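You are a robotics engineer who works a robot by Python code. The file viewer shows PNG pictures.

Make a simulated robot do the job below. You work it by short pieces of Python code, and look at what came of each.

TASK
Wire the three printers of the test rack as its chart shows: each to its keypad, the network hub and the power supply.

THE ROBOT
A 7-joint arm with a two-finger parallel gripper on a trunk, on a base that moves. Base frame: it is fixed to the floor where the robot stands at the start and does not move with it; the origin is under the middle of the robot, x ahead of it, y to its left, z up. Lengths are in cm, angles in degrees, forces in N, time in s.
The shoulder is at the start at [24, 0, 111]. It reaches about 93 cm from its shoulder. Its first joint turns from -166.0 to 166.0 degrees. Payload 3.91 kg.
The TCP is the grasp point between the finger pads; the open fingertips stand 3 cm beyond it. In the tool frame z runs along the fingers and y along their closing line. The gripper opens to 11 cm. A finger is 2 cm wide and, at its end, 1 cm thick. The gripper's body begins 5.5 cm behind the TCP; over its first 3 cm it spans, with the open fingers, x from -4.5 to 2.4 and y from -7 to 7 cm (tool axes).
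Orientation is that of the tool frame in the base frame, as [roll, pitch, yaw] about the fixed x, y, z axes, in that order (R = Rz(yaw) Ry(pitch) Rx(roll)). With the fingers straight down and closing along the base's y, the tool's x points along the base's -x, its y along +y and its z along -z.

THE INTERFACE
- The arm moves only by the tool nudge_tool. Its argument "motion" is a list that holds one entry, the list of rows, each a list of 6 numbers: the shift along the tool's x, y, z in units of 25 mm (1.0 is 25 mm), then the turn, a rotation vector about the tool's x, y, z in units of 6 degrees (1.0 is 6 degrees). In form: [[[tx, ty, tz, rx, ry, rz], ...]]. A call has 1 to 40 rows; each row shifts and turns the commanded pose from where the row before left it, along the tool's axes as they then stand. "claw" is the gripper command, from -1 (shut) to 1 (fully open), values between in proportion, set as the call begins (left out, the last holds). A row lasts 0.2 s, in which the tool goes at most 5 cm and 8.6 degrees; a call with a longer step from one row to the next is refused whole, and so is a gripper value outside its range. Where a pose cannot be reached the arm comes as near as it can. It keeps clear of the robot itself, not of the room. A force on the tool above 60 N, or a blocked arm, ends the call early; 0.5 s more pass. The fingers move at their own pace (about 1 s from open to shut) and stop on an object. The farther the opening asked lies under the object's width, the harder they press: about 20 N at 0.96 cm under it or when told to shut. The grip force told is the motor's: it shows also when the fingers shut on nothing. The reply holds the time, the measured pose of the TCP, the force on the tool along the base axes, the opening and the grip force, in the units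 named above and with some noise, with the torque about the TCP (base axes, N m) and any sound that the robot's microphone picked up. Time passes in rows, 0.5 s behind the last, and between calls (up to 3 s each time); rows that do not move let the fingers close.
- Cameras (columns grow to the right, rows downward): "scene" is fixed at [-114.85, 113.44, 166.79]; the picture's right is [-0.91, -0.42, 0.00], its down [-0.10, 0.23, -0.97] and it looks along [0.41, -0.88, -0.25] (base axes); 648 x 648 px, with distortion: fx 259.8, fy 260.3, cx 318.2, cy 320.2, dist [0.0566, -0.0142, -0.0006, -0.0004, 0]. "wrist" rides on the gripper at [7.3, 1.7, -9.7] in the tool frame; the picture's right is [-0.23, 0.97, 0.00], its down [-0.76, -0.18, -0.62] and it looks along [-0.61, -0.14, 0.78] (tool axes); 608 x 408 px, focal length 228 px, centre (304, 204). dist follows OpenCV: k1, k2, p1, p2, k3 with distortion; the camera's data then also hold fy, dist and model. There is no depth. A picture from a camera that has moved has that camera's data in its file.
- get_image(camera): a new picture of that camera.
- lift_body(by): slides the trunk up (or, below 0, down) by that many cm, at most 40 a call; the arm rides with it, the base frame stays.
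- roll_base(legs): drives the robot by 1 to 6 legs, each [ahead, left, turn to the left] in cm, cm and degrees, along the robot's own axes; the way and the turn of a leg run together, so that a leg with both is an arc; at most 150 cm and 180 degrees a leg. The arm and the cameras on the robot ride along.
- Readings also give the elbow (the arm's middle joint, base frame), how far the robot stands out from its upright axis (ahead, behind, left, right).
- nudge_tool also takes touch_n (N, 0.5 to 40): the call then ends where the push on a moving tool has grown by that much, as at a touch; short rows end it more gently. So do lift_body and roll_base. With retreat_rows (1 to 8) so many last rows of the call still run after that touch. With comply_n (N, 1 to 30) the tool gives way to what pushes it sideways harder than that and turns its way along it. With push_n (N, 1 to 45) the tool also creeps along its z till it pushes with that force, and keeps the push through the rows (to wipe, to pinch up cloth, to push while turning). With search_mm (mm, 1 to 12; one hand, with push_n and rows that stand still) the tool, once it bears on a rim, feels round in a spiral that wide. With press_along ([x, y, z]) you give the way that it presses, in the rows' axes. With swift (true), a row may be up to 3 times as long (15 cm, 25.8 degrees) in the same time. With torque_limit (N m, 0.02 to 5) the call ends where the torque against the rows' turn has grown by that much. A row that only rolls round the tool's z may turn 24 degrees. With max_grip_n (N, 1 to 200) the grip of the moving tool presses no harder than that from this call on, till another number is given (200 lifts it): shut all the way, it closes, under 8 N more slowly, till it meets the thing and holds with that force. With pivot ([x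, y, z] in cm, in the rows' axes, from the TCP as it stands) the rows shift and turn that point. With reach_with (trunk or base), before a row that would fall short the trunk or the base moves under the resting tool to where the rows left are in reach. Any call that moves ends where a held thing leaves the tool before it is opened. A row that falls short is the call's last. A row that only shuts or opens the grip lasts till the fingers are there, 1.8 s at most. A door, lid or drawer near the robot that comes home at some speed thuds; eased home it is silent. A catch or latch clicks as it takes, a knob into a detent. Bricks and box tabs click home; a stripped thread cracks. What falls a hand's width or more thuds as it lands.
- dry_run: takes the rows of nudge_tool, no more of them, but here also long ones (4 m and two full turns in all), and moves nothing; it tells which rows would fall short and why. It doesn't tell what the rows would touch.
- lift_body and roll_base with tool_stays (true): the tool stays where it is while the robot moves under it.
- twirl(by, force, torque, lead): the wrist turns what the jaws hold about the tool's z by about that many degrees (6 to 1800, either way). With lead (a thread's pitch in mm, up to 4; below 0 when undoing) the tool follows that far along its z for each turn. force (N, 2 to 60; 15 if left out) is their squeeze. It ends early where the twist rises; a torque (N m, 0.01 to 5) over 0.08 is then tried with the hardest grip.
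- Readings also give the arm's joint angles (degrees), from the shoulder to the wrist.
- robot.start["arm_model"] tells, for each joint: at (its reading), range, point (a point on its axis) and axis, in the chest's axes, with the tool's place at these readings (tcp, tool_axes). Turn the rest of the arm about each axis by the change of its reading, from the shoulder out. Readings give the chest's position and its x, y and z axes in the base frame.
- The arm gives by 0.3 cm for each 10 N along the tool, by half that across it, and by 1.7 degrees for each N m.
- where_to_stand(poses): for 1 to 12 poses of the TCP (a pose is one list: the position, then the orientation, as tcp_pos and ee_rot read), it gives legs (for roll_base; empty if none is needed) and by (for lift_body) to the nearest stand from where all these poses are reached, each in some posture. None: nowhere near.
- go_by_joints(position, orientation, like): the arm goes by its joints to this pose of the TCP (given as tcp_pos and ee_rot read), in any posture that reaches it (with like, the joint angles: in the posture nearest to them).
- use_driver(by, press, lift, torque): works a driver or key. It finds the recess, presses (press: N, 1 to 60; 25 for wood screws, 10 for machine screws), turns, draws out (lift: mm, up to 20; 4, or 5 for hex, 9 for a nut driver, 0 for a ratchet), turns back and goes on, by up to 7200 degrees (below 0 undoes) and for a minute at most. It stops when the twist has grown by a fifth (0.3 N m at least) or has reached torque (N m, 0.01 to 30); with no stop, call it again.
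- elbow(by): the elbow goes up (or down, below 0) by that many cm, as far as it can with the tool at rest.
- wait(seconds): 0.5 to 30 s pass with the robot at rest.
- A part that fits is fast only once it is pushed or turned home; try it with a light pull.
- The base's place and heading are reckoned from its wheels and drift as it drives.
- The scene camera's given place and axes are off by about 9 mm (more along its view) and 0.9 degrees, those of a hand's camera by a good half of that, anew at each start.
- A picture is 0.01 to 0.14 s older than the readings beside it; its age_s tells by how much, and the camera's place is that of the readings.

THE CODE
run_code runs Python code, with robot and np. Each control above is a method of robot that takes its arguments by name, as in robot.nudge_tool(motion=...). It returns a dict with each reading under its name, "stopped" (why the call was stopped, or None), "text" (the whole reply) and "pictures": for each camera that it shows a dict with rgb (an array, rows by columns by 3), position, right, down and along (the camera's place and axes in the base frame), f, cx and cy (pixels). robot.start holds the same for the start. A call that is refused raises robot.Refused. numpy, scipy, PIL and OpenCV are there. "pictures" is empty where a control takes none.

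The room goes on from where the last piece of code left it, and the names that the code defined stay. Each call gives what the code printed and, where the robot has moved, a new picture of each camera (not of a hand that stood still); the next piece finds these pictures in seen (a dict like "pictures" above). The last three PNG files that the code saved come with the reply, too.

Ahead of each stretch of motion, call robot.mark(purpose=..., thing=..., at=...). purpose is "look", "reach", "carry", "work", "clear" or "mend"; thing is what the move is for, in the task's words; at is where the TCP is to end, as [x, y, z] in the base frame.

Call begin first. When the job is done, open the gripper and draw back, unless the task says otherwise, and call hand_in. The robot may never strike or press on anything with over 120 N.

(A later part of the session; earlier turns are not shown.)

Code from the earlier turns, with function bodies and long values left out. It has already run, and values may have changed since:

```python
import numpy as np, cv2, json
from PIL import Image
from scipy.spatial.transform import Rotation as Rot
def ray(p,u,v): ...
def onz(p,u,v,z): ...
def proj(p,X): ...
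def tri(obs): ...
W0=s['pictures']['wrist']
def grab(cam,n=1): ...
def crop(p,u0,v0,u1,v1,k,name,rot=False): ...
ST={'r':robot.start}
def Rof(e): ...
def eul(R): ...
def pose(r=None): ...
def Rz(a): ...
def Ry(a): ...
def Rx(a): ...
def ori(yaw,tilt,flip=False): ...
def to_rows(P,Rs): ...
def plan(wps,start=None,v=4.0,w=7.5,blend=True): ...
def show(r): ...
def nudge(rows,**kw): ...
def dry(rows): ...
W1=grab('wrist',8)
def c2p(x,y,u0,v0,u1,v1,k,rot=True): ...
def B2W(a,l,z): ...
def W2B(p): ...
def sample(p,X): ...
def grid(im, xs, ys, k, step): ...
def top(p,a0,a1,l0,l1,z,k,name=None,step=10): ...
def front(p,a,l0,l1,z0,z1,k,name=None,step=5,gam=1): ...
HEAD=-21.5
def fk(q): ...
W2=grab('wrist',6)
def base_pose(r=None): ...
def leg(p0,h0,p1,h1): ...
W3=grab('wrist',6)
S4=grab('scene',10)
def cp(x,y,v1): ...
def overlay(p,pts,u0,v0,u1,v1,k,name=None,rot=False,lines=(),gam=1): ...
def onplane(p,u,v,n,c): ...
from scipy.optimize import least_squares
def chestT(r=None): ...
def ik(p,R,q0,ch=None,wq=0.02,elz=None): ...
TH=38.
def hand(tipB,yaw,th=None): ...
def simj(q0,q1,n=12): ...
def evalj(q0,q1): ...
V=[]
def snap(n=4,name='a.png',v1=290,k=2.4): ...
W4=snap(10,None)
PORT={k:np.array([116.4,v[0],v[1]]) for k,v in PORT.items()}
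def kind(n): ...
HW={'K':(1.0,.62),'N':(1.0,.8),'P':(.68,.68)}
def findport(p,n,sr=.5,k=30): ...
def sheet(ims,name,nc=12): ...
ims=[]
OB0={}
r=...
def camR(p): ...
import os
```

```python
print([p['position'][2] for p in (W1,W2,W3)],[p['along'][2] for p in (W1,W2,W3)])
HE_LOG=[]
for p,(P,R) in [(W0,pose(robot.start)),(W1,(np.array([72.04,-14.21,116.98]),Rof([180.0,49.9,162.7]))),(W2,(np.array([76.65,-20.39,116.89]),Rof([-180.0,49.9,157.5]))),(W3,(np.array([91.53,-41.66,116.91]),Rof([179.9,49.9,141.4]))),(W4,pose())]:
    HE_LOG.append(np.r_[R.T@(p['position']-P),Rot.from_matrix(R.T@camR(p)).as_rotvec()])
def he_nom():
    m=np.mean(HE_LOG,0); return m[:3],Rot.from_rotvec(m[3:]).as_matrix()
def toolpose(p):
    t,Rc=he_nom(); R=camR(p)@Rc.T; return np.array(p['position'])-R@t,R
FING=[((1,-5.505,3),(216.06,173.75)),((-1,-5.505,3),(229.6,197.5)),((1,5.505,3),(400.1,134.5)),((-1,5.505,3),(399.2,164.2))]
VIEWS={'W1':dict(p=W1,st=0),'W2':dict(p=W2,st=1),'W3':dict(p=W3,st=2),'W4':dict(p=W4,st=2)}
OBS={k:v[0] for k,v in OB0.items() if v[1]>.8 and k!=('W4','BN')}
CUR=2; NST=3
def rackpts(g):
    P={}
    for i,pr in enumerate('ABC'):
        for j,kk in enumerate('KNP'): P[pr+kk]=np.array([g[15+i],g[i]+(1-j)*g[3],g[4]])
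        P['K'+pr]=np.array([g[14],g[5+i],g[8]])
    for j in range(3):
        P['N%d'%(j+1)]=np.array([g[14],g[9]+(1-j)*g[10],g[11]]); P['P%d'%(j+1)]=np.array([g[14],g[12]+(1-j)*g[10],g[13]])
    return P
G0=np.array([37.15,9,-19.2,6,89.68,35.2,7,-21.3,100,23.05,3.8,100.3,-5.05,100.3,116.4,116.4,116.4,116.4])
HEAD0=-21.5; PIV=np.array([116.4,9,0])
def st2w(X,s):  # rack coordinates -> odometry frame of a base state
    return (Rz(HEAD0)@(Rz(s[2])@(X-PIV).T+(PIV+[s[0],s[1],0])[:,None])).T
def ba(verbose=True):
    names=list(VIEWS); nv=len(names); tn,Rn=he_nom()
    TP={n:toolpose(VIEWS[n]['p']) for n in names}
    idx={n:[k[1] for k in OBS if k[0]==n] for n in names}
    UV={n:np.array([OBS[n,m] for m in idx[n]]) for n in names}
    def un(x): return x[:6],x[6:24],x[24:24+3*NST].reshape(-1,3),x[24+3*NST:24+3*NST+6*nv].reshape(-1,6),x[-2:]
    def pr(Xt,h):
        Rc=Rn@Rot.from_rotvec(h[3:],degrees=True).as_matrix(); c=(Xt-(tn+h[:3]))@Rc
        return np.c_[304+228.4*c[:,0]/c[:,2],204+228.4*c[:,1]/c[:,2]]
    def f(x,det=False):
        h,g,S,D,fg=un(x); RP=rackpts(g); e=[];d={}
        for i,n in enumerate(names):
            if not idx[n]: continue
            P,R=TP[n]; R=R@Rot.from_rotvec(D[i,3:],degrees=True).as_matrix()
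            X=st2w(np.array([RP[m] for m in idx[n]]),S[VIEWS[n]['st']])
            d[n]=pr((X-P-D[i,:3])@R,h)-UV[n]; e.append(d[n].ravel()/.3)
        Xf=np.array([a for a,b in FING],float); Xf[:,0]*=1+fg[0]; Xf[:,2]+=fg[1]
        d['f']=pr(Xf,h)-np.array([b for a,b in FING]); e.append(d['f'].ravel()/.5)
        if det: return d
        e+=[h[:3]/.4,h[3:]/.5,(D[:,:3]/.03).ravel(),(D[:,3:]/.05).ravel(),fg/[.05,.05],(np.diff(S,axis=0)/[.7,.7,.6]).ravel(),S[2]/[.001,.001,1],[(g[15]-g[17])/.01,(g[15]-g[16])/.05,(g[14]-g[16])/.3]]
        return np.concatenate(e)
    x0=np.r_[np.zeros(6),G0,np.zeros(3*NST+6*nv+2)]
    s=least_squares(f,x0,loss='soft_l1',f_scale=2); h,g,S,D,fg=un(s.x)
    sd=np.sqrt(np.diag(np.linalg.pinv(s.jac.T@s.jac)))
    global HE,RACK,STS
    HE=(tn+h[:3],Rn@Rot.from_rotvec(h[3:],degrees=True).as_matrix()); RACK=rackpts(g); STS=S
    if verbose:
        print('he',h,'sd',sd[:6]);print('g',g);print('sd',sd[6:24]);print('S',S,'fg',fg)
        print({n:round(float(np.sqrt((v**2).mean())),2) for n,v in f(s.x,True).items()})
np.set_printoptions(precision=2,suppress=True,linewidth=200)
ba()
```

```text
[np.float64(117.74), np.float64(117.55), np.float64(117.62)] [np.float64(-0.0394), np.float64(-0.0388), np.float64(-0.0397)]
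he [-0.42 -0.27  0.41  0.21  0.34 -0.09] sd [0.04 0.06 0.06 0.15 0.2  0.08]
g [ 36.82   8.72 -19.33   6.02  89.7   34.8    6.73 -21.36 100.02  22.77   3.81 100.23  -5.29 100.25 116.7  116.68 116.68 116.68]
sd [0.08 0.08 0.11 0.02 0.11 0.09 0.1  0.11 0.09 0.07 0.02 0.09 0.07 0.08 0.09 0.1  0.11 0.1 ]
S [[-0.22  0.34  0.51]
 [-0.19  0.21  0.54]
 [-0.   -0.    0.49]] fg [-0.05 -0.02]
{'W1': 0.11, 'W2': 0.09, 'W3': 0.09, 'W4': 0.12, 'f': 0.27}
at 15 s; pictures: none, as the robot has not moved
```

```python
W1['tcp'],W1['R']=np.array([72.04,-14.21,116.98]),Rof([180.0,49.9,162.7])
W2['tcp'],W2['R']=np.array([76.65,-20.39,116.89]),Rof([-180.0,49.9,157.5])
W3['tcp'],W3['R']=np.array([91.53,-41.66,116.91]),Rof([179.9,49.9,141.4])
def toolpose(p):
    p=p.get('raw',p); t,Rc=he_nom(); R=camR(p)@Rc.T
    R=R@Rot.from_rotvec(.5*Rot.from_matrix(R.T@p['R']).as_rotvec()).as_matrix()
    return .5*(np.array(p['position'])-R@t+p['tcp']),R
import inspect
def setframe():
    global HEAD,FRT,PORT
    s=STS[CUR]; HEAD=HEAD0+s[2]; FRT=st2w(np.zeros((1,3)),s)[0]; PORT=dict(RACK)
def B2W(a,l,z): return Rz(HEAD)@np.array([a,l,z],float)+FRT
def B2Wv(X): return X@Rz(HEAD).T+FRT
def W2B(p): return (np.array(p,float)-FRT)@Rz(HEAD)
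def cal(p,TP=None):
    raw=p.get('raw',p); P,R=TP or toolpose(raw); Rc=R@HE[1]
    return dict(rgb=raw['rgb'],position=P+R@HE[0],right=Rc[:,0],down=Rc[:,1],along=Rc[:,2],f=228.4,cx=304.,cy=204.,raw=raw,P=P,Rt=R)
def top(p,a0,a1,l0,l1,z,k,name=None,step=10,gam=1):
    ls=l1-np.arange(int((l1-l0)*k))/k; as_=a1-np.arange(int((a1-a0)*k))/k
    L,A=np.meshgrid(ls,as_); im=sample(p,B2Wv(np.stack([A,L,np.full_like(A,z)],-1)))
    if gam!=1: im=(255*(im/255.)**gam).astype(np.uint8)
    if step: im=grid(im,(l1,l0),(a1,a0),k,step)
    if name: Image.fromarray(im).save(name)
    return im
def front(p,a,l0,l1,z0,z1,k,name=None,step=5,gam=1):
    ls=l1-np.arange(int((l1-l0)*k))/k; zs=z1-np.arange(int((z1-z0)*k))/k
    L,Z=np.meshgrid(ls,zs); im=sample(p,B2Wv(np.stack([np.full_like(L,a),L,Z],-1)))
    if gam!=1: im=(255*(im/255.)**gam).astype(np.uint8)
    if step: im=grid(im,(l1,l0),(z1,z0),k,step)
    if name: Image.fromarray(im).save(name)
    return im
def findport(p,n,sr=.4,k=30):
    a,l,z=PORT[n]; hw,hh=HW[kind(n)]; ex=sr+.1
    W=int((hw+ex)*k);H=int((hh+ex)*k)
    L,Z=np.meshgrid(l-np.arange(-W,W+1)/k,z-np.arange(-H,H+1)/k)
    im=sample(p,B2Wv(np.stack([np.full_like(L,a),L,Z],-1))); g=cv2.GaussianBlur(im.astype(np.float32).mean(2),(0,0),1.5)
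    w=int(hw*k);h=int(hh*k);s=int(sr*k);best=(-2,0,0)
    for dy in range(-s,s+1):
        for dx in range(-s,s+1):
            A=g[H+dy-h:H+dy+h+1,W+dx-w:W+dx+w+1];A=A-A.mean();sc=(A*A[::-1,::-1]).sum()/((A*A).sum()+1e-6)
            if sc>best[0]: best=(sc,dx,dy)
    sc,dx,dy=best; pb=np.array([a,l-dx/k,z-dy/k])
    im=(255*(im/255.)**.6).astype(np.uint8); cv2.drawMarker(im,(W+dx,H+dy),(0,255,0),0,10,1)
    im=cv2.resize(im,(100,84)); cv2.putText(im,'%s %.2f'%(n,sc),(1,11),0,.4,(255,0,0),1)
    return proj(p,B2W(*pb)),pb,sc,im
def ba(verbose=True):
    names=list(VIEWS); nv=len(names); tn,Rn=he_nom()
    TP={n:toolpose(VIEWS[n]['p']) for n in names}
    idx={n:[k[1] for k in OBS if k[0]==n] for n in names}
    UV={n:np.array([OBS[n,m] for m in idx[n]]) for n in names}
    def un(x): return x[:6],x[6:24],x[24:24+3*NST].reshape(-1,3),x[24+3*NST:24+3*NST+6*nv].reshape(-1,6),x[-2:]
    def pr(Xt,h):
        Rc=Rn@Rot.from_rotvec(h[3:],degrees=True).as_matrix(); c=(Xt-(tn+h[:3]))@Rc
        return np.c_[304+228.4*c[:,0]/c[:,2],204+228.4*c[:,1]/c[:,2]]
    def f(x,det=False):
        h,g,S,D,fg=un(x); RP=rackpts(g); e=[];d={}
        for i,n in enumerate(names):
            if not idx[n]: continue
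            P,R=TP[n]; R=R@Rot.from_rotvec(D[i,3:],degrees=True).as_matrix()
            X=st2w(np.array([RP[m] for m in idx[n]]),S[VIEWS[n]['st']])
            d[n]=pr((X-P-D[i,:3])@R,h)-UV[n]; e.append(d[n].ravel()/.25)
        Xf=np.array([a for a,b in FING],float); Xf[:,0]*=1+fg[0]; Xf[:,2]+=fg[1]
        d['f']=pr(Xf,h)-np.array([b for a,b in FING]); e.append(d['f'].ravel()/.5)
        if det: return d
        e+=[h[:3]/.4,h[3:]/.5,(D[:,:3]/.05).ravel(),(D[:,3:]/.08).ravel(),fg/[.05,.05],(np.diff(S,axis=0)/[1.5,1.5,1.5]).ravel(),S[2]/[.001,.001,1],[(g[15]-g[17])/.01,(g[15]-g[16])/.05,(g[14]-g[16])/.3]]
        return np.concatenate(e)
    x0=np.r_[np.zeros(6),G0,np.zeros(3*NST+6*nv+2)]
    s=least_squares(f,x0,loss='soft_l1',f_scale=2); h,g,S,D,fg=un(s.x)
    sd=np.sqrt(np.diag(np.linalg.pinv(s.jac.T@s.jac)))
    global HE,RACK,STS
    HE=(tn+h[:3],Rn@Rot.from_rotvec(h[3:],degrees=True).as_matrix()); RACK=rackpts(g); STS=S; setframe()
    if verbose:
        print('he',HE[0],h[3:],'sd',sd[:6]);print('g',g);print('S',S[-1],'fg',fg)
        print({n:round(float(np.sqrt((v**2).mean())),2) for n,v in f(s.x,True).items()})
ba()
c4=cal(W4)
# printer A bottom edge gives the bench height
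for uv in [c2p(222,108,240,0,400,125,8),c2p(0,283,240,0,400,125,8)]:
    n=Rz(HEAD)[:,0]; print('bottom',W2B(onplane(c4,*uv,n,n@B2W(*PORT['AN']))))
for z in (85.7,85.8):
  print([W2B(onz(c4,*c2p(x,y,240,0,400,125,8),z))[:2] for x,y in [(290,815),(508,698),(545,797),(330,925)]])
```

```text
he [ 6.87  1.39 -9.28] [ 0.1   0.27 -0.05] sd [0.04 0.06 0.06 0.15 0.21 0.08]
g [ 36.75   8.74 -19.2    6.    89.84  34.73   6.75 -21.21 100.12  22.75   3.8  100.34  -5.22 100.35 116.61 116.61 116.6  116.61]
S [0.   0.   0.46] fg [-0.05 -0.02]
{'W1': 0.07, 'W2': 0.07, 'W3': 0.07, 'W4': 0.08, 'f': 0.23}
bottom [116.61  26.87  85.17]
bottom [116.61  31.52  85.01]
[array([104.67,  34.66]), array([103.43,  32.3 ]), array([102.22,  32.9 ]), array([103.34,  35.17])]
[array([104.59,  34.69]), array([103.36,  32.34]), array([102.16,  32.94]), array([103.27,  35.2 ])]
at 15 s; pictures: none, as the robot has not moved
```

```python
ZT=85.05
def claw(w): return float(np.clip(2*w/11-1,-1,1))
def fl(x): return [round(float(v),2) for v in x]
def tipB(r=None):
    P,R=pose(r); return W2B(P+3*R[:,2])
def snap(n=4,name='a.png',v1=290,k=2.0):
    p=grab('wrist',n); p['tcp'],p['R']=pose(); p['w']=ST['r']['grip_width']; p['st']=CUR; V.append(p)
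    HE_LOG.append(np.r_[p['R'].T@(p['position']-p['tcp']),Rot.from_matrix(p['R'].T@camR(p)).as_rotvec()])
    if name: crop(p,0,0,608,v1,k,name,rot=True)
    print('view',len(V)-1); return cal(p)
def show(r):
    P,R=pose(r); Rb=Rz(HEAD).T@R
    print('t',r['time_s'],'tip',tipB(r),'yaw %.1f tilt %.1f roll %.1f'%(np.degrees(np.arctan2(-Rb[0,1],Rb[1,1])),np.degrees(np.arccos(-Rb[2,2])),np.degrees(np.arcsin(Rb[2,1]))),'Fb',Rz(HEAD).T@r['ft_force'],'T',r['ft_torque'],'w',r['grip_width'],'gf',r['grasp_force'])
    print('   q',r['joint angles'],'elbow',W2B(r['elbow']))
    known=('time_s','tcp_pos','ee_rot','ft_force','ft_torque','grip_width','grasp_force','trunk travel','robot x','stands out','chest ','joint angles','elbow:','stops so far','joints allow')
    for l in r['text'].split('\n'):
        if not l.startswith(known): print('   ',l)
CMD={'p':None}
def apply_rows(start,rows):
    P,R=start
    for w in rows:
        P=P+R@(np.array(w[:3])*2.5); R=R@Rot.from_rotvec(np.array(w[3:])*6,degrees=True).as_matrix()
    return P,R
def cur():
    return CMD['p'] if CMD['p'] is not None else toolpose(V[-1]) if np.allclose(V[-1]['tcp'],pose()[0]) else pose()
def go(wps,v=4.0,w=7.5,blend=True,check=True,**kw):
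    st=cur(); rows=plan(wps,start=st,v=v,w=w,blend=blend)
    if check:
        t=robot.dry_run(motion=[rows[:40]])['text']
        if 'every row is in reach' not in t: raise RuntimeError(t)
    r=nudge(rows,**kw); CMD['p']=None
    return r
G=np.array([103.4,33.8]); Y=-117.; d=np.array([np.cos(np.radians(Y)),np.sin(np.radians(Y))])
hov=hand((101.5,35.0,91.5),Y)
robot.mark(purpose='reach',thing='keypad cable of printer A',at=fl(hand((103.5,34,85.8),Y)[0]))
r=go([hand((98,34,96),-95),hov],claw=claw(3.2))
c=snap()
```

```text
t 17.5 tip [101.34  34.96  91.64] yaw -117.1 tilt 38.2 roll -0.3 Fb [0.55 0.53 0.1 ] T [-0.03, 0.0, 0.04] w 3.27 gf 0.1
   q [-61.4, 87.1, 86.6, 53.0, -118.4, -112.0, 118.4] elbow [ 72.85  39.33 109.8 ]
view 2
at 18 s; pictures: scene, wrist, a.png
```

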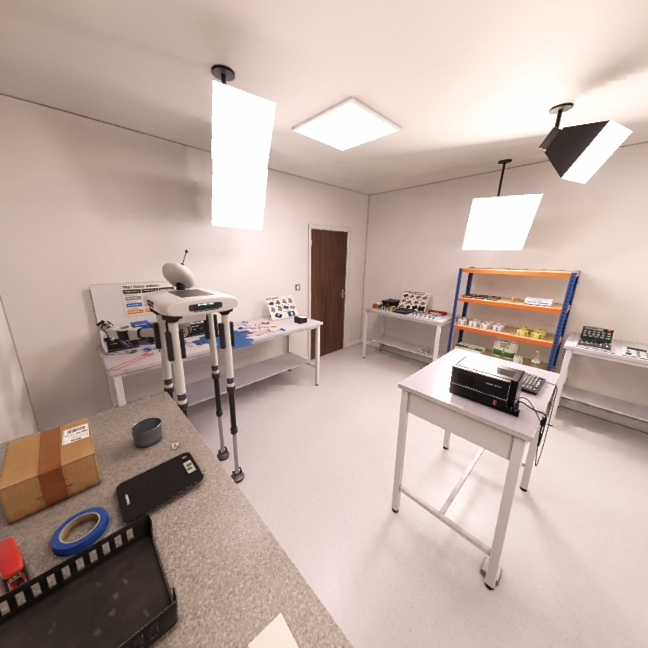

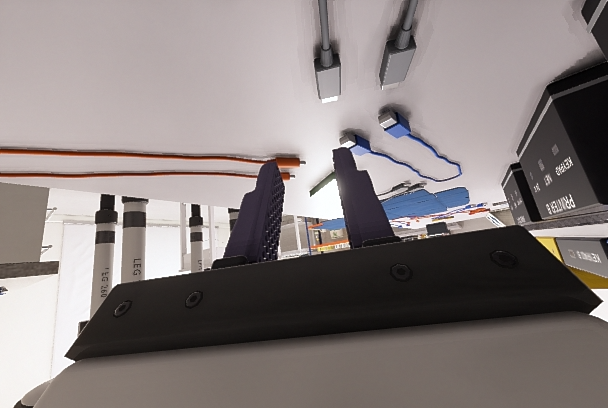

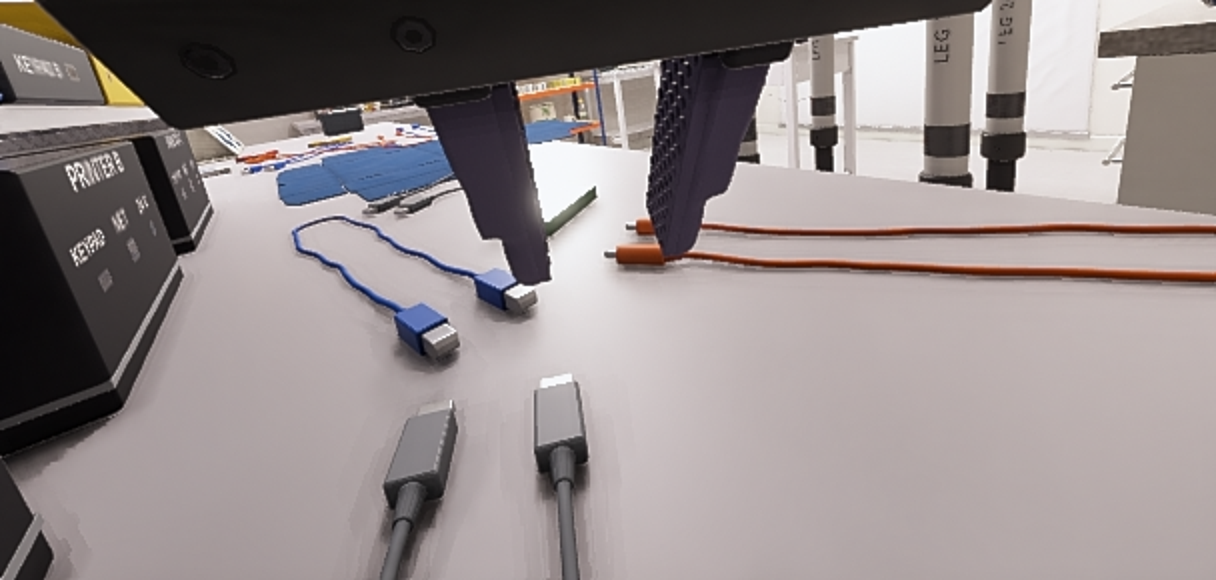

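```python
# plug frame: origin at the middle of the body's front face, x toward the tip
DIM={'K':dict(L=2.65,W=1.6,H=.8,l=1.2,w=1.2,h=.45),'N':dict(L=2.8,W=1.5,H=1.3,l=1.5,w=1.17,h=.85),'P':dict(L=2.8,W=1.1,H=1.1,l=.9,w=.55,h=.55)}
def boxlines(x0,x1,w,h):
    c=np.array([[x,y,z] for x in (x0,x1) for y in (-w/2,w/2) for z in (-h/2,h/2)])
    return [(c[i],c[j]) for i in range(8) for j in range(i+1,8) if bin(i^j).count('1')==1]
def cyllines(x0,x1,dm,n=12):
    t=np.linspace(0,2*np.pi,n+1);o=[]
    for x in (x0,x1):
        P=np.c_[np.full(n+1,x),dm/2*np.cos(t),dm/2*np.sin(t)];o+=list(zip(P[:-1],P[1:]))
    return o
def pluglines(k):
    D=DIM[k]
    if k=='P': return cyllines(-D['L'],0,D['W'])+cyllines(0,D['l'],D['w'])
    return boxlines(-D['L'],0,D['W'],D['H'])+boxlines(0,D['l'],D['w'],D['h'])
def plugT(a,l,yaw,z=None,k='K',pitch=0,roll=0):
    return B2W(a,l,ZT+DIM[k]['H']/2 if z is None else z),Rz(HEAD+yaw)@Ry(pitch)@Rx(roll)
def zoom(p,X,half,size=560,lines=(),pts=(),gam=.8,both=True):
    """upright virtual camera aimed at X; half = half width in cm at that range"""
    o=np.array(p['position']);f=X-o;dist=np.linalg.norm(f);f/=dist
    rt=np.cross(f,[0,0,1]);rt/=np.linalg.norm(rt);dn=np.cross(f,rt)
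    F=size/2*dist/half; vc=dict(position=o,right=rt,down=dn,along=f,f=F,cx=size/2,cy=size/2)
    U,Vv=np.meshgrid(np.arange(size),np.arange(size))
    im=sample(p,o+10*(f+((U-size/2)/F)[...,None]*rt+((Vv-size/2)/F)[...,None]*dn))
    im=(255*(im/255.)**gam).astype(np.uint8); ov=im.copy()
    g=lambda Y:tuple(int(round(c*16)) for c in proj(vc,Y))
    for A,B in lines: cv2.line(ov,g(A),g(B),(0,255,0),1,cv2.LINE_AA,4)
    for A in pts: cv2.circle(ov,g(A),48,(255,0,0),1,cv2.LINE_AA,4)
    return (np.hstack([im,ov]) if both else ov),vc
def PL(k,T): return [(T[0]+T[1]@a,T[0]+T[1]@b) for a,b in pluglines(k)]
def save(ims,name='a.png',ax=0): Image.fromarray(np.concatenate(ims,ax)).save(name)
T=plugT(102.8,32.63,-117)
i1,v1=zoom(c,T[0]+T[1]@[-1,0,0],3,lines=PL('K',T));i2,v2=zoom(c4,T[0]+T[1]@[-1,0,0],3,lines=PL('K',T))
save([i1,i2])
```

```text
at 18 s; pictures: a.png
```

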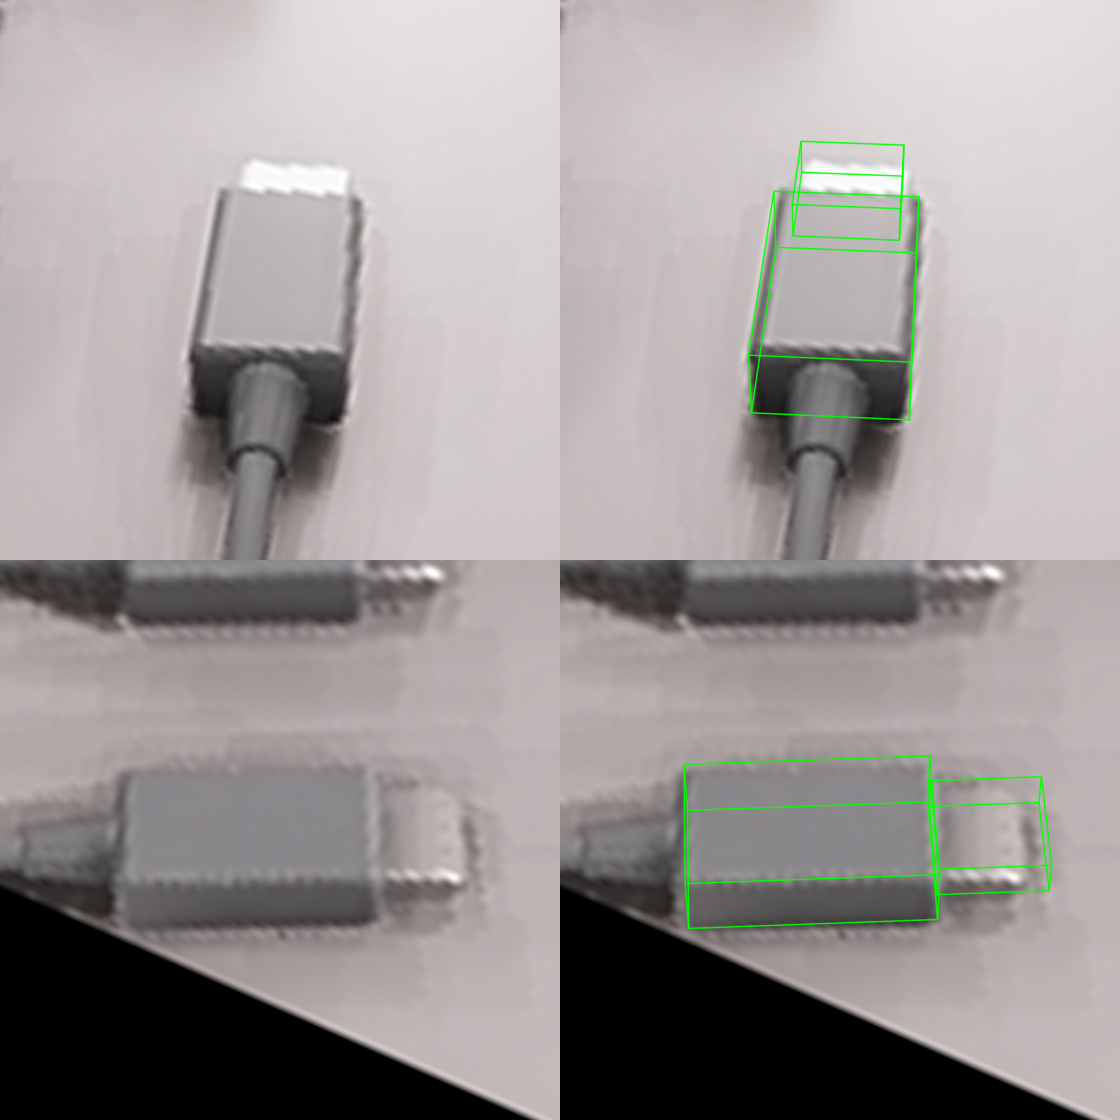

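```python
DIM['K'].update(L=2.7,H=.85,l=1.05)
def grasp_tip(a,l,yaw,back=2.1,gap=.1,th=None,zt=None):
    th=np.radians(TH if th is None else th); d=np.array([np.cos(np.radians(yaw)),np.sin(np.radians(yaw))])
    xy=np.array([a,l])-d*(back-np.cos(th)); return np.r_[xy,(ZT if zt is None else zt)+gap+np.sin(th)]
Y=-117.6; gt=grasp_tip(102.76,32.63,Y); print(gt)
r=go([hand(gt+[0,0,1.8],Y),hand(gt,Y)],v=1.0,touch_n=5)
c=snap(name=None)
T=plugT(102.76,32.63,Y)
FP=lambda p,w:[p['P']+p['Rt']@np.array([x,y,3]) for x in (-.95,.95) for y in (-w/2,w/2)]
i1,v1=zoom(c,T[0]+T[1]@[-1,0,0],3,lines=PL('K',T),pts=FP(c,r['grip_width']));save([i1])
```

```text
[103.37  33.79  85.77]
t 20.6 tip [103.48  33.66  85.59] yaw -117.6 tilt 37.9 roll 0.4 Fb [-0.34  0.62  0.6 ] T [0.03, 0.04, -0.06] w 3.23 gf 0.1
   q [-56.5, 82.3, 87.1, 46.7, -113.8, -108.8, 122.7] elbow [ 75.43  37.14 106.52]
view 3
at 21 s; pictures: scene, wrist, a.png
```

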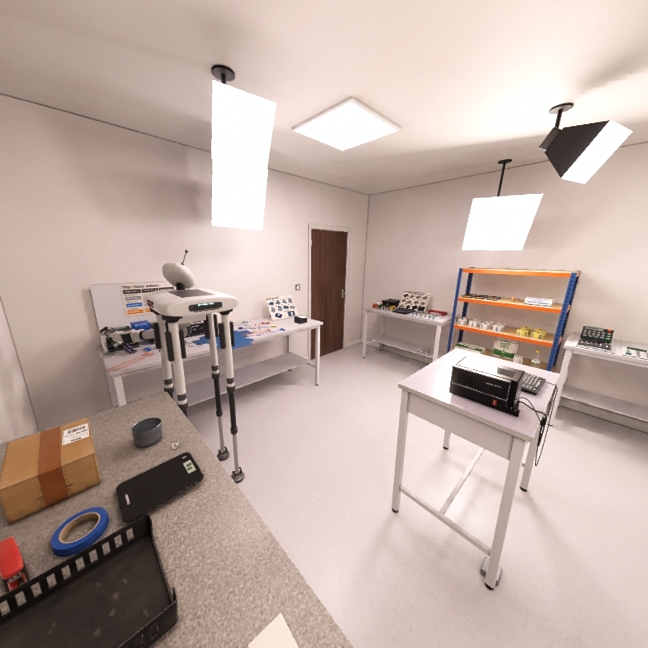

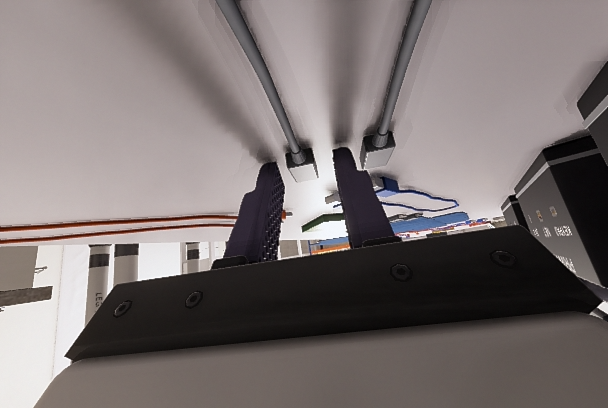

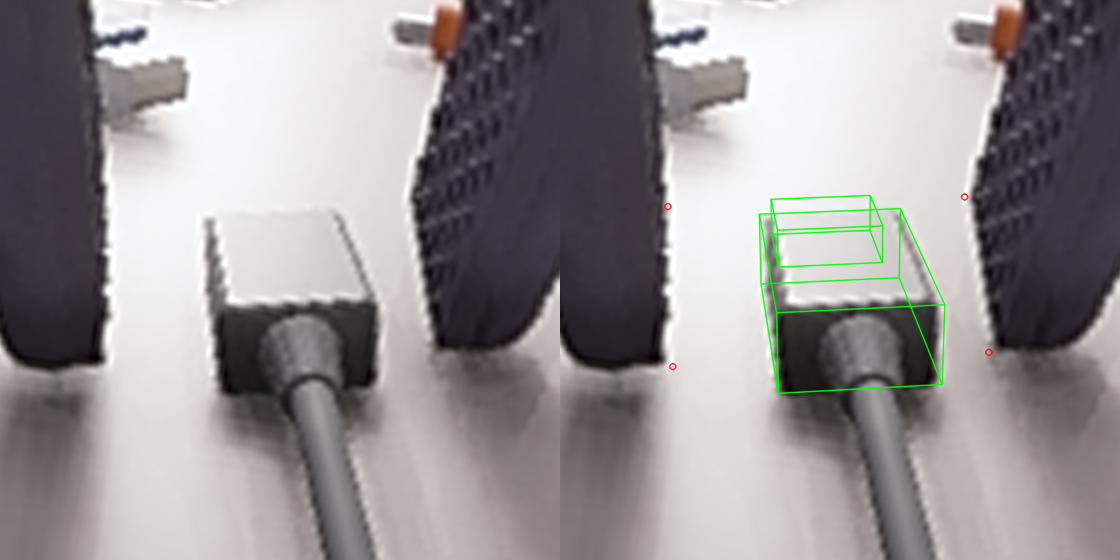

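```python
def vpx(p,vc,x,y):
    o,d=ray(vc,x,y); return proj(p,o+10*d)
FING2=[((-1,3.25/2,3),vpx(c,v1,105,207)),((1,3.25/2,3),vpx(c,v1,103,363)),((-1,-3.25/2,3),vpx(c,v1,412,197)),((1,-3.25/2,3),vpx(c,v1,437,348))]
r=nudge([[0]*6],claw=-1.0)
c=snap(name=None)
i1,v1=zoom(c,T[0]+T[1]@[-1,0,0],3,lines=PL('K',T),pts=FP(c,r['grip_width']));save([i1])
```

```text
t 21.6 tip [103.5   33.65  85.6 ] yaw -117.6 tilt 37.9 roll 0.4 Fb [-0.61  0.19  0.1 ] T [-0.02, 0.02, 0.01] w 1.52 gf 20.1
   q [-56.5, 82.3, 87.1, 46.7, -113.8, -108.8, 122.7] elbow [ 75.43  37.14 106.52]
    mean force: [-0.15, 0.07, 0.12]
view 4
at 22 s; pictures: scene, wrist, a.png
```

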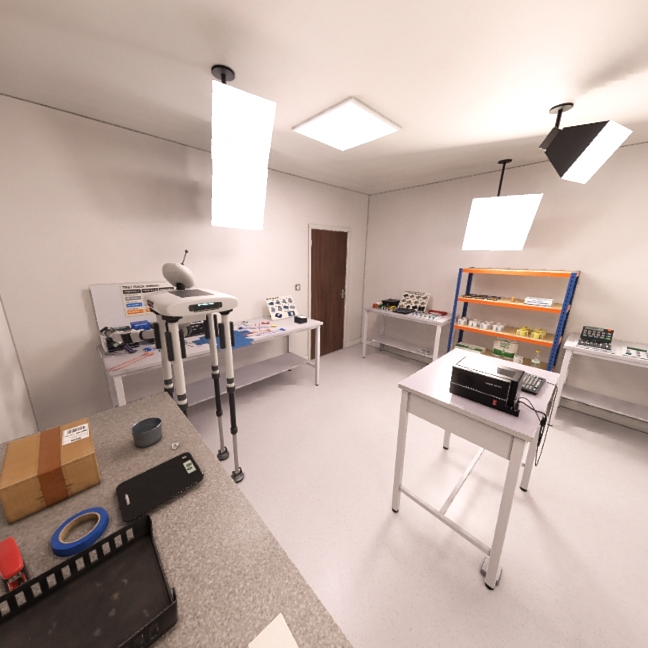

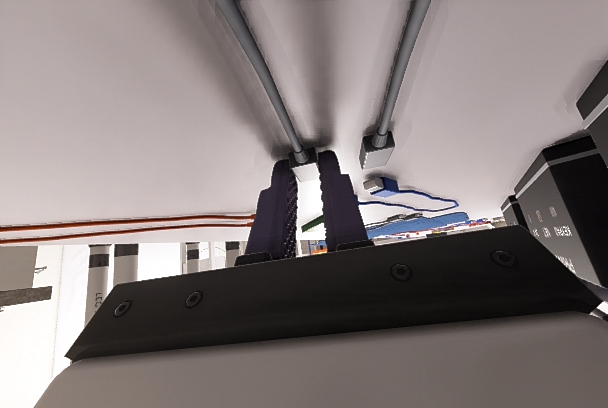

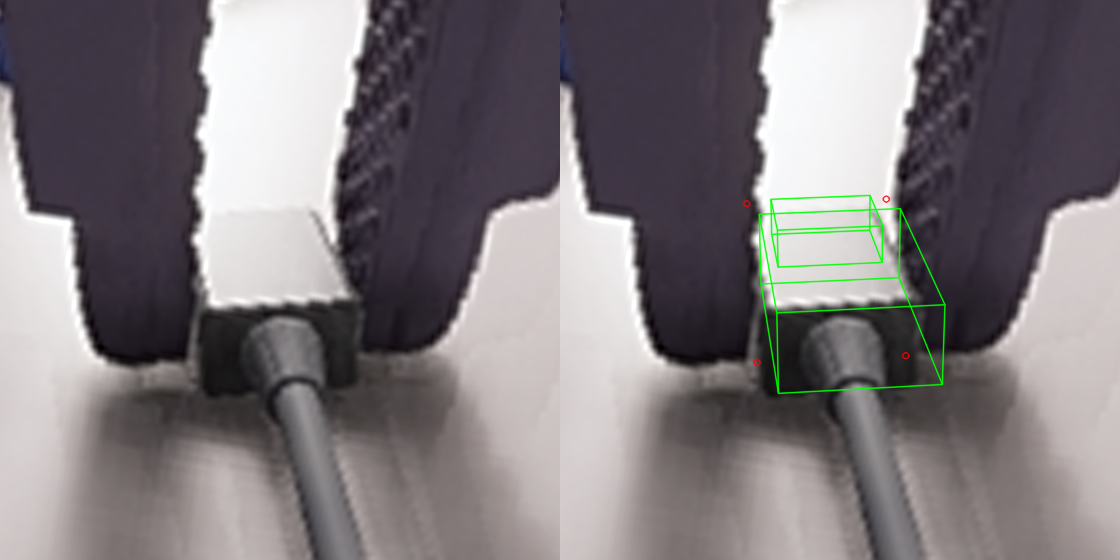

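```python
print([W2B(onz(W0,u,v,0)) for u,v in [(535,0),(463,128),(383,83)]])
print([W2B(onz(S4,u,v,0)) for u,v in [(370,343),(317,386)]])
crop(S4,0,280,130,460,5,'b.png')
# finger-face offset: compare apparent opening with the reading
TCc=dict(position=HE[0],right=HE[1][:,0],down=HE[1][:,1],along=HE[1][:,2],f=228.4,cx=304.,cy=204.)
for X,uv in FING+FING2: print(X,onplane(TCc,*uv,(0,0,1),3))
```

```text
[array([40.39, 94.01,  0.  ]), array([89.27, 94.68,  0.  ]), array([75.04, 47.34,  0.  ])]
[array([ 124.  , -335.24,    0.  ]), array([  73.85, -146.32,    0.  ])]
(1, -5.505, 3) [ 0.93 -5.55  3.  ]
(-1, -5.505, 3) [-0.97 -5.5   3.  ]
(1, 5.505, 3) [0.95 5.51 3.  ]
(-1, 5.505, 3) [-0.94  5.52  3.  ]
(-1, 1.625, 3) [-0.94  1.64  3.  ]
(1, 1.625, 3) [0.91 1.71 3.  ]
(-1, -1.625, 3) [-0.94 -1.7   3.  ]
(1, -1.625, 3) [ 0.91 -1.71  3.  ]
at 22 s; pictures: b.png
```

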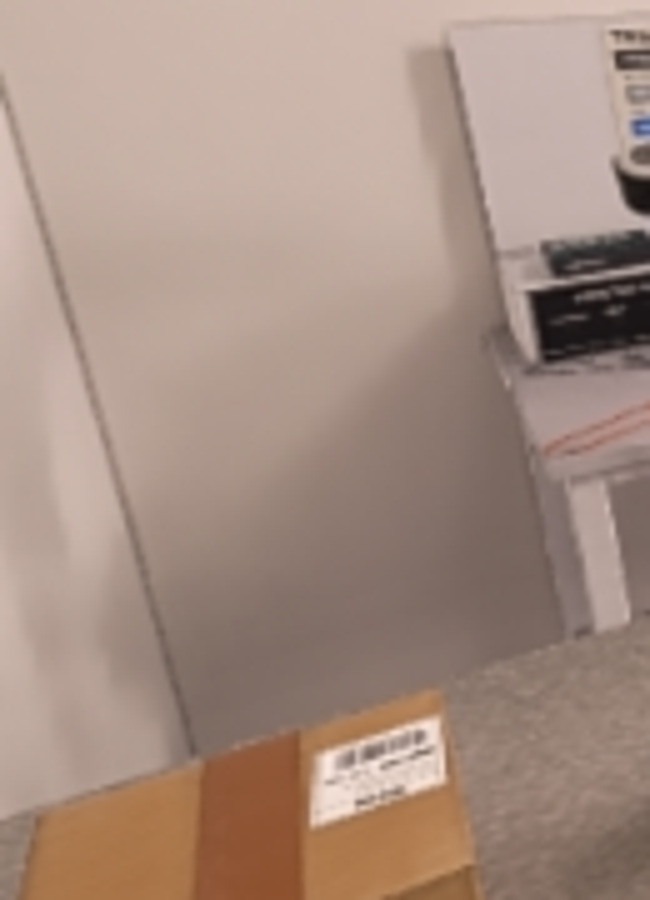

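```python
def inhand(c,T):
    o=c['Rt'].T@(T[0]-c['P']); o[1]=0
    Rh=c['Rt'].T@T[1]; x=Rh[:,0].copy(); x[1]=0; x/=np.linalg.norm(x); y=np.array([0,1.,0])
    return o,np.stack([x,y,np.cross(x,y)],1)
IH=inhand(c,T); print(IH)
robot.mark(purpose='carry',thing='keypad cable to printer A, KEYPAD port',at=fl(hand((115,42.75,90.1),0)[0]))
r=go([hand((101,34.5,91),-117),hand((80,42,93),-125),hand((57,50,93),-125),hand((74,49,94),-95),hand((90,47,95),-25)],v=3.5)
c=snap()
```

```text
(array([-0.89,  0.  ,  3.87]), array([[-0.79,  0.  , -0.61],
       [ 0.  ,  1.  ,  0.  ],
       [ 0.61,  0.  , -0.79]]))
Traceback (most recent call last):
  File "code31", line 8, in <module>
    r=go([hand((101,34.5,91),-117),hand((80,42,93),-125),hand((57,50,93),-125),hand((74,49,94),-95),hand((90,47,95),-25)],v=3.5)
  File "code26", line 31, in go
    if 'every row is in reach' not in t: raise RuntimeError(t)
                                         ^^^^^^^^^^^^^^^^^^^^^
RuntimeError: would fall short: row 15, 16 (row 15: the arm would meet the robot's body; short by 0.6 cm and 0.0 degrees; another posture of the arm reaches the last pose; with reach_with the robot looks for a place from which the rows are in reach)
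at 22 s; pictures: scene, wrist
```

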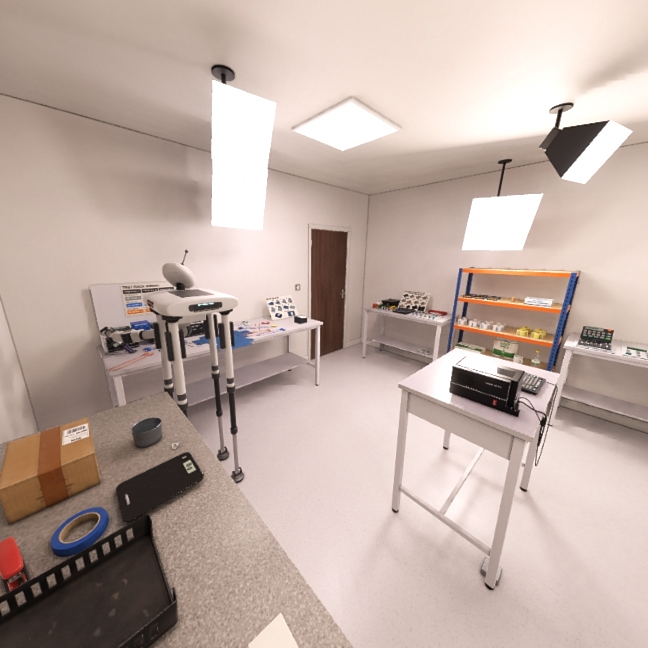

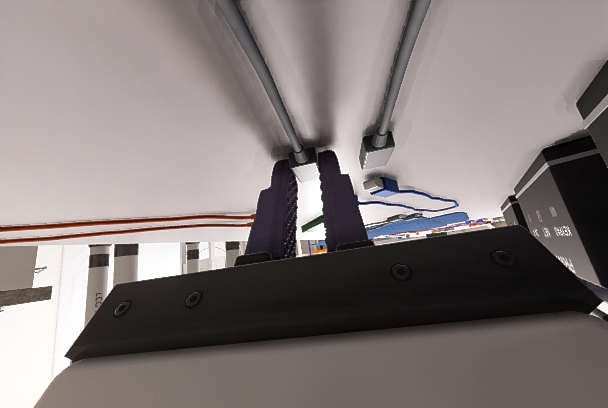

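```python
def ok(wps,**kw):
    t=robot.dry_run(motion=[plan(wps,start=cur(),**kw)[:40]])['text']; return 'every row is in reach' in t,t
for ya,aa in [(-140,57),(-150,58),(-140,60)]:
    wps=[hand((101,34.5,91),-117),hand((80,42,93),-130),hand((aa,50,93),ya),hand((76,49,94),-105),hand((93,47,95),-25)]
    o,t=ok(wps,v=3.5); print(ya,aa,t[:150])
    if o: break
if o:
    r=go(wps,v=3.5,check=False); c=snap()
```

```text
-140 57 would fall short: row 16 (row 16: the arm would meet the robot's body; short by 1.0 cm and 0.0 degrees; another posture of the arm reaches the last po
-150 58 every row is in reach
t 28.6 tip [93.15 47.16 95.15] yaw -25.2 tilt 37.8 roll 0.3 Fb [-0.05  0.41 -0.5 ] T [-0.01, 0.02, 0.03] w 1.51 gf 20.2
   q [-107.0, 106.7, 100.7, 99.8, -133.1, -48.1, 48.9] elbow [ 45.99  43.87 121.22]
view 5
at 29 s; pictures: scene, wrist, a.png
```

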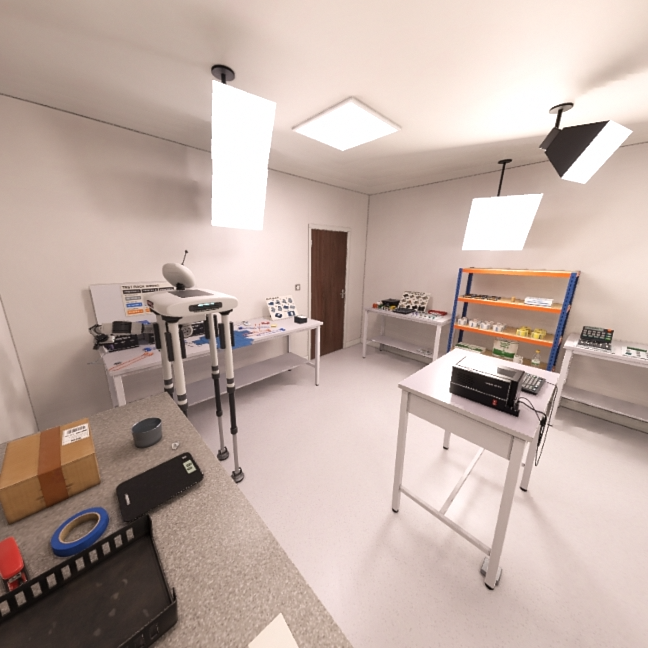

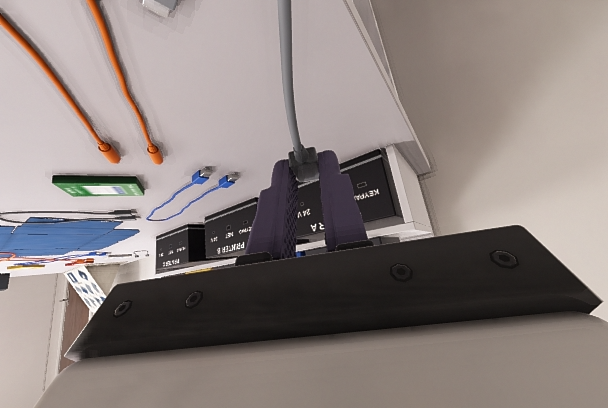

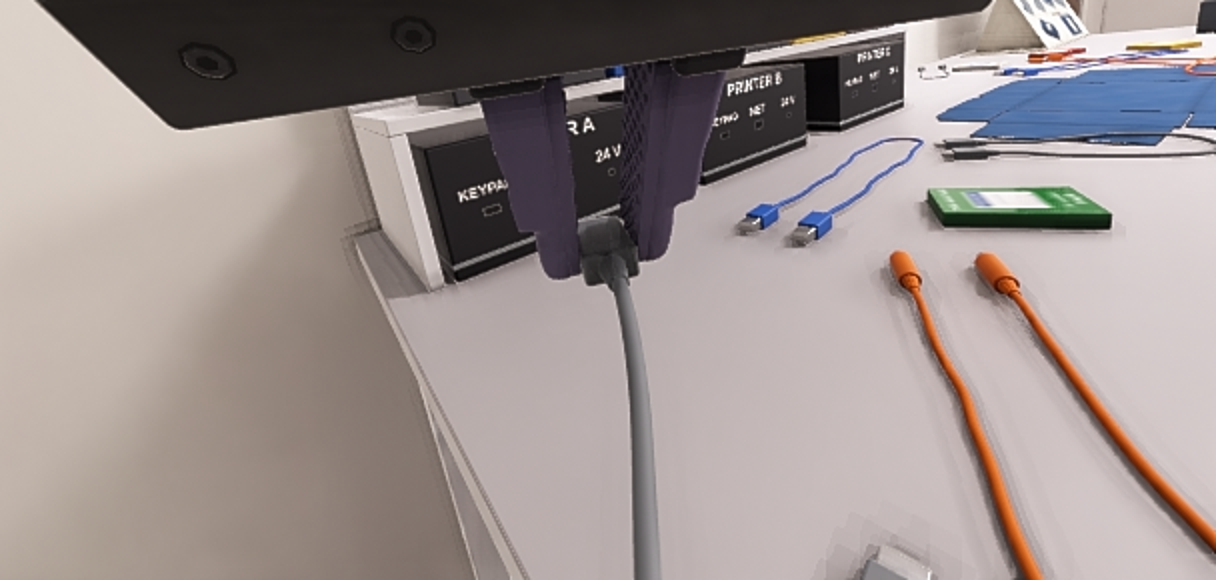

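```python
def held(c): return c['P']+c['Rt']@IH[0],c['Rt']@IH[1]
def portlines(n):
    a,l,z=PORT[n];k=kind(n)
    if k=='P':
        t=np.linspace(0,2*np.pi,13);P=[B2W(a,l+.36*np.cos(x),z+.36*np.sin(x)) for x in t]
    else:
        w,h={'K':(.7,.33),'N':(.69,.52)}[k];P=[B2W(a,l+x*w,z+y*h) for x,y in [(1,1),(1,-1),(-1,-1),(-1,1),(1,1)]]
    return list(zip(P[:-1],P[1:]))
def addview(c,names,thr=.85):
    vn='V%d'%[i for i,v in enumerate(V) if v is c['raw']][0]; VIEWS[vn]=dict(p=c['raw'],st=c['raw']['st']); ims=[]
    for n in names:
        uv,pb,sc,im=findport(c,n); ims.append(im); print(n,pb-PORT[n],round(float(sc),2),end='; ')
        if sc>thr: OBS[vn,n]=uv
    print(); return ims
ims=addview(c,['AK','AP','BK','BN'])
Th=held(c); i1,v1=zoom(c,Th[0]+Th[1]@[-1,0,0],2.2,size=440,lines=PL('K',Th))
i2=top(c,78,100,20,55,85.6,25.15,step=5)[:,:880]
save([i1,i2])
S5=grab('scene',6);crop(S5,90,315,180,385,10,'b.png')
```

```text
AK [ 0.   -0.07  0.  ] 0.92; AP [ 0.   -0.03 -0.07] 0.84; BK [ 0.    0.03 -0.1 ] 0.7; BN [ 0.   0.  -0.1] 0.91;
at 29 s; pictures: a.png, b.png
```

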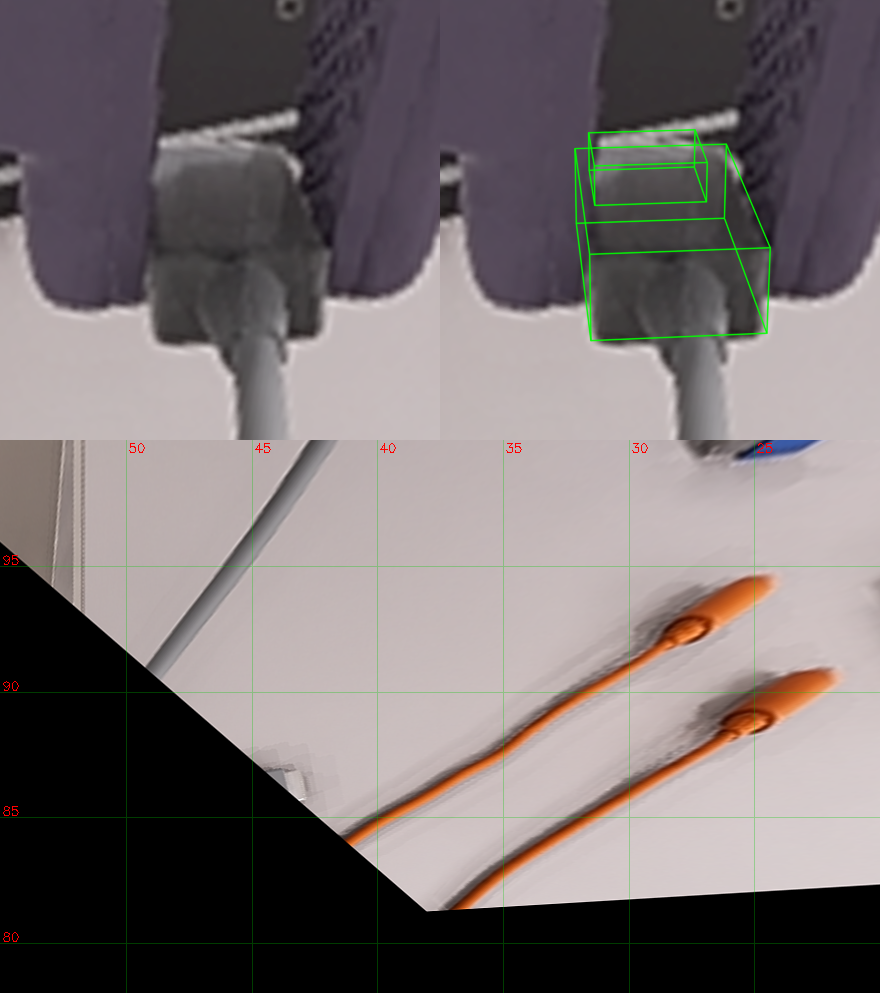

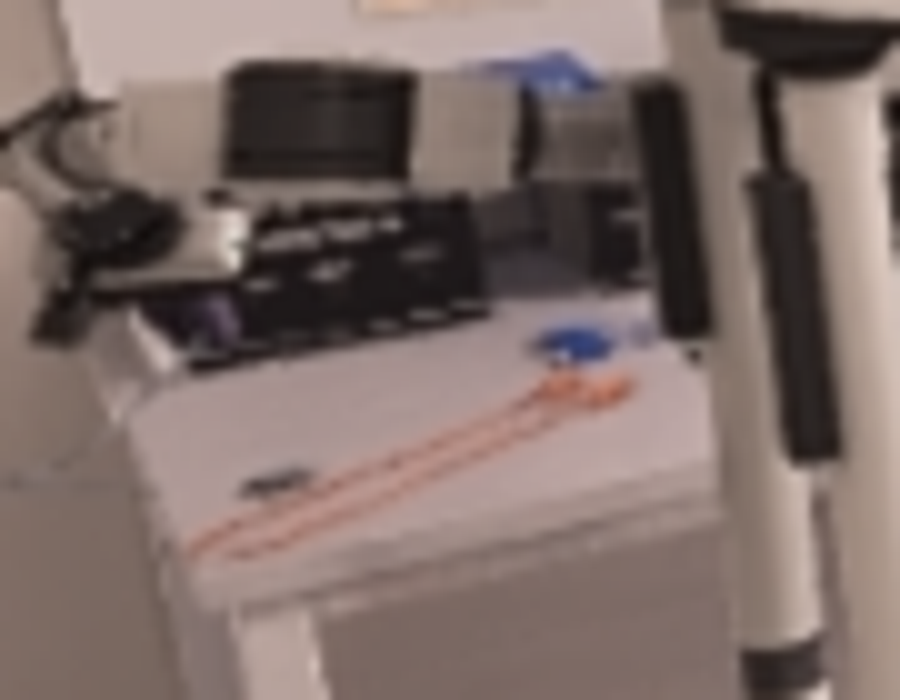

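```python
def hand_for_plug(pB,yaw=0,pitch=0,roll=0):
    Rp=Rz(HEAD+yaw)@Ry(pitch)@Rx(roll); R=Rp@IH[1].T; return B2W(*pB)-R@IH[0],R
def preport(n,gap=1.5,dl=0,dz=0,**kw):
    return hand_for_plug(PORT[n]+[-(gap+DIM[kind(n)]['l']),dl,dz],**kw)
def checkport(c,n,others=(),half=2.2,size=500):
    k=kind(n); Th=held(c); ims=addview(c,[n]+list(others))
    tp=W2B(Th[0]+Th[1]@[DIM[k]['l'],0,0]); print('plug tip - port',tp-PORT[n],'plug axis',Rz(HEAD).T@Th[1][:,0]*57.3)
    i1,v1=zoom(c,Th[0]+Th[1]@[0,0,0],half,size=size,lines=PL(k,Th)+portlines(n),gam=.65); save([i1]); return v1
r=go([preport('AK',7,2,2.0),preport('AK')],v=3)
c=snap(name=None); v1=checkport(c,'AK',['AP'])
```

```text
t 31.0 tip [112.85  42.75  89.7 ] yaw 0.1 tilt 37.6 roll -0.4 Fb [-0.69 -0.16  0.  ] T [0.02, -0.01, 0.0] w 1.51 gf 20.1
   q [-76.3, 106.2, 111.7, 87.6, -102.6, -32.6, -9.3] elbow [ 64.24  42.57 119.76]
view 6
AK [ 0.  -0.1  0.1] 0.04; AP [0.   0.17 0.07] 0.98; 
plug tip - port [-1.51 -0.04 -0.24] plug axis [57.3   0.13 -0.25]
at 31 s; pictures: scene, wrist, a.png
```

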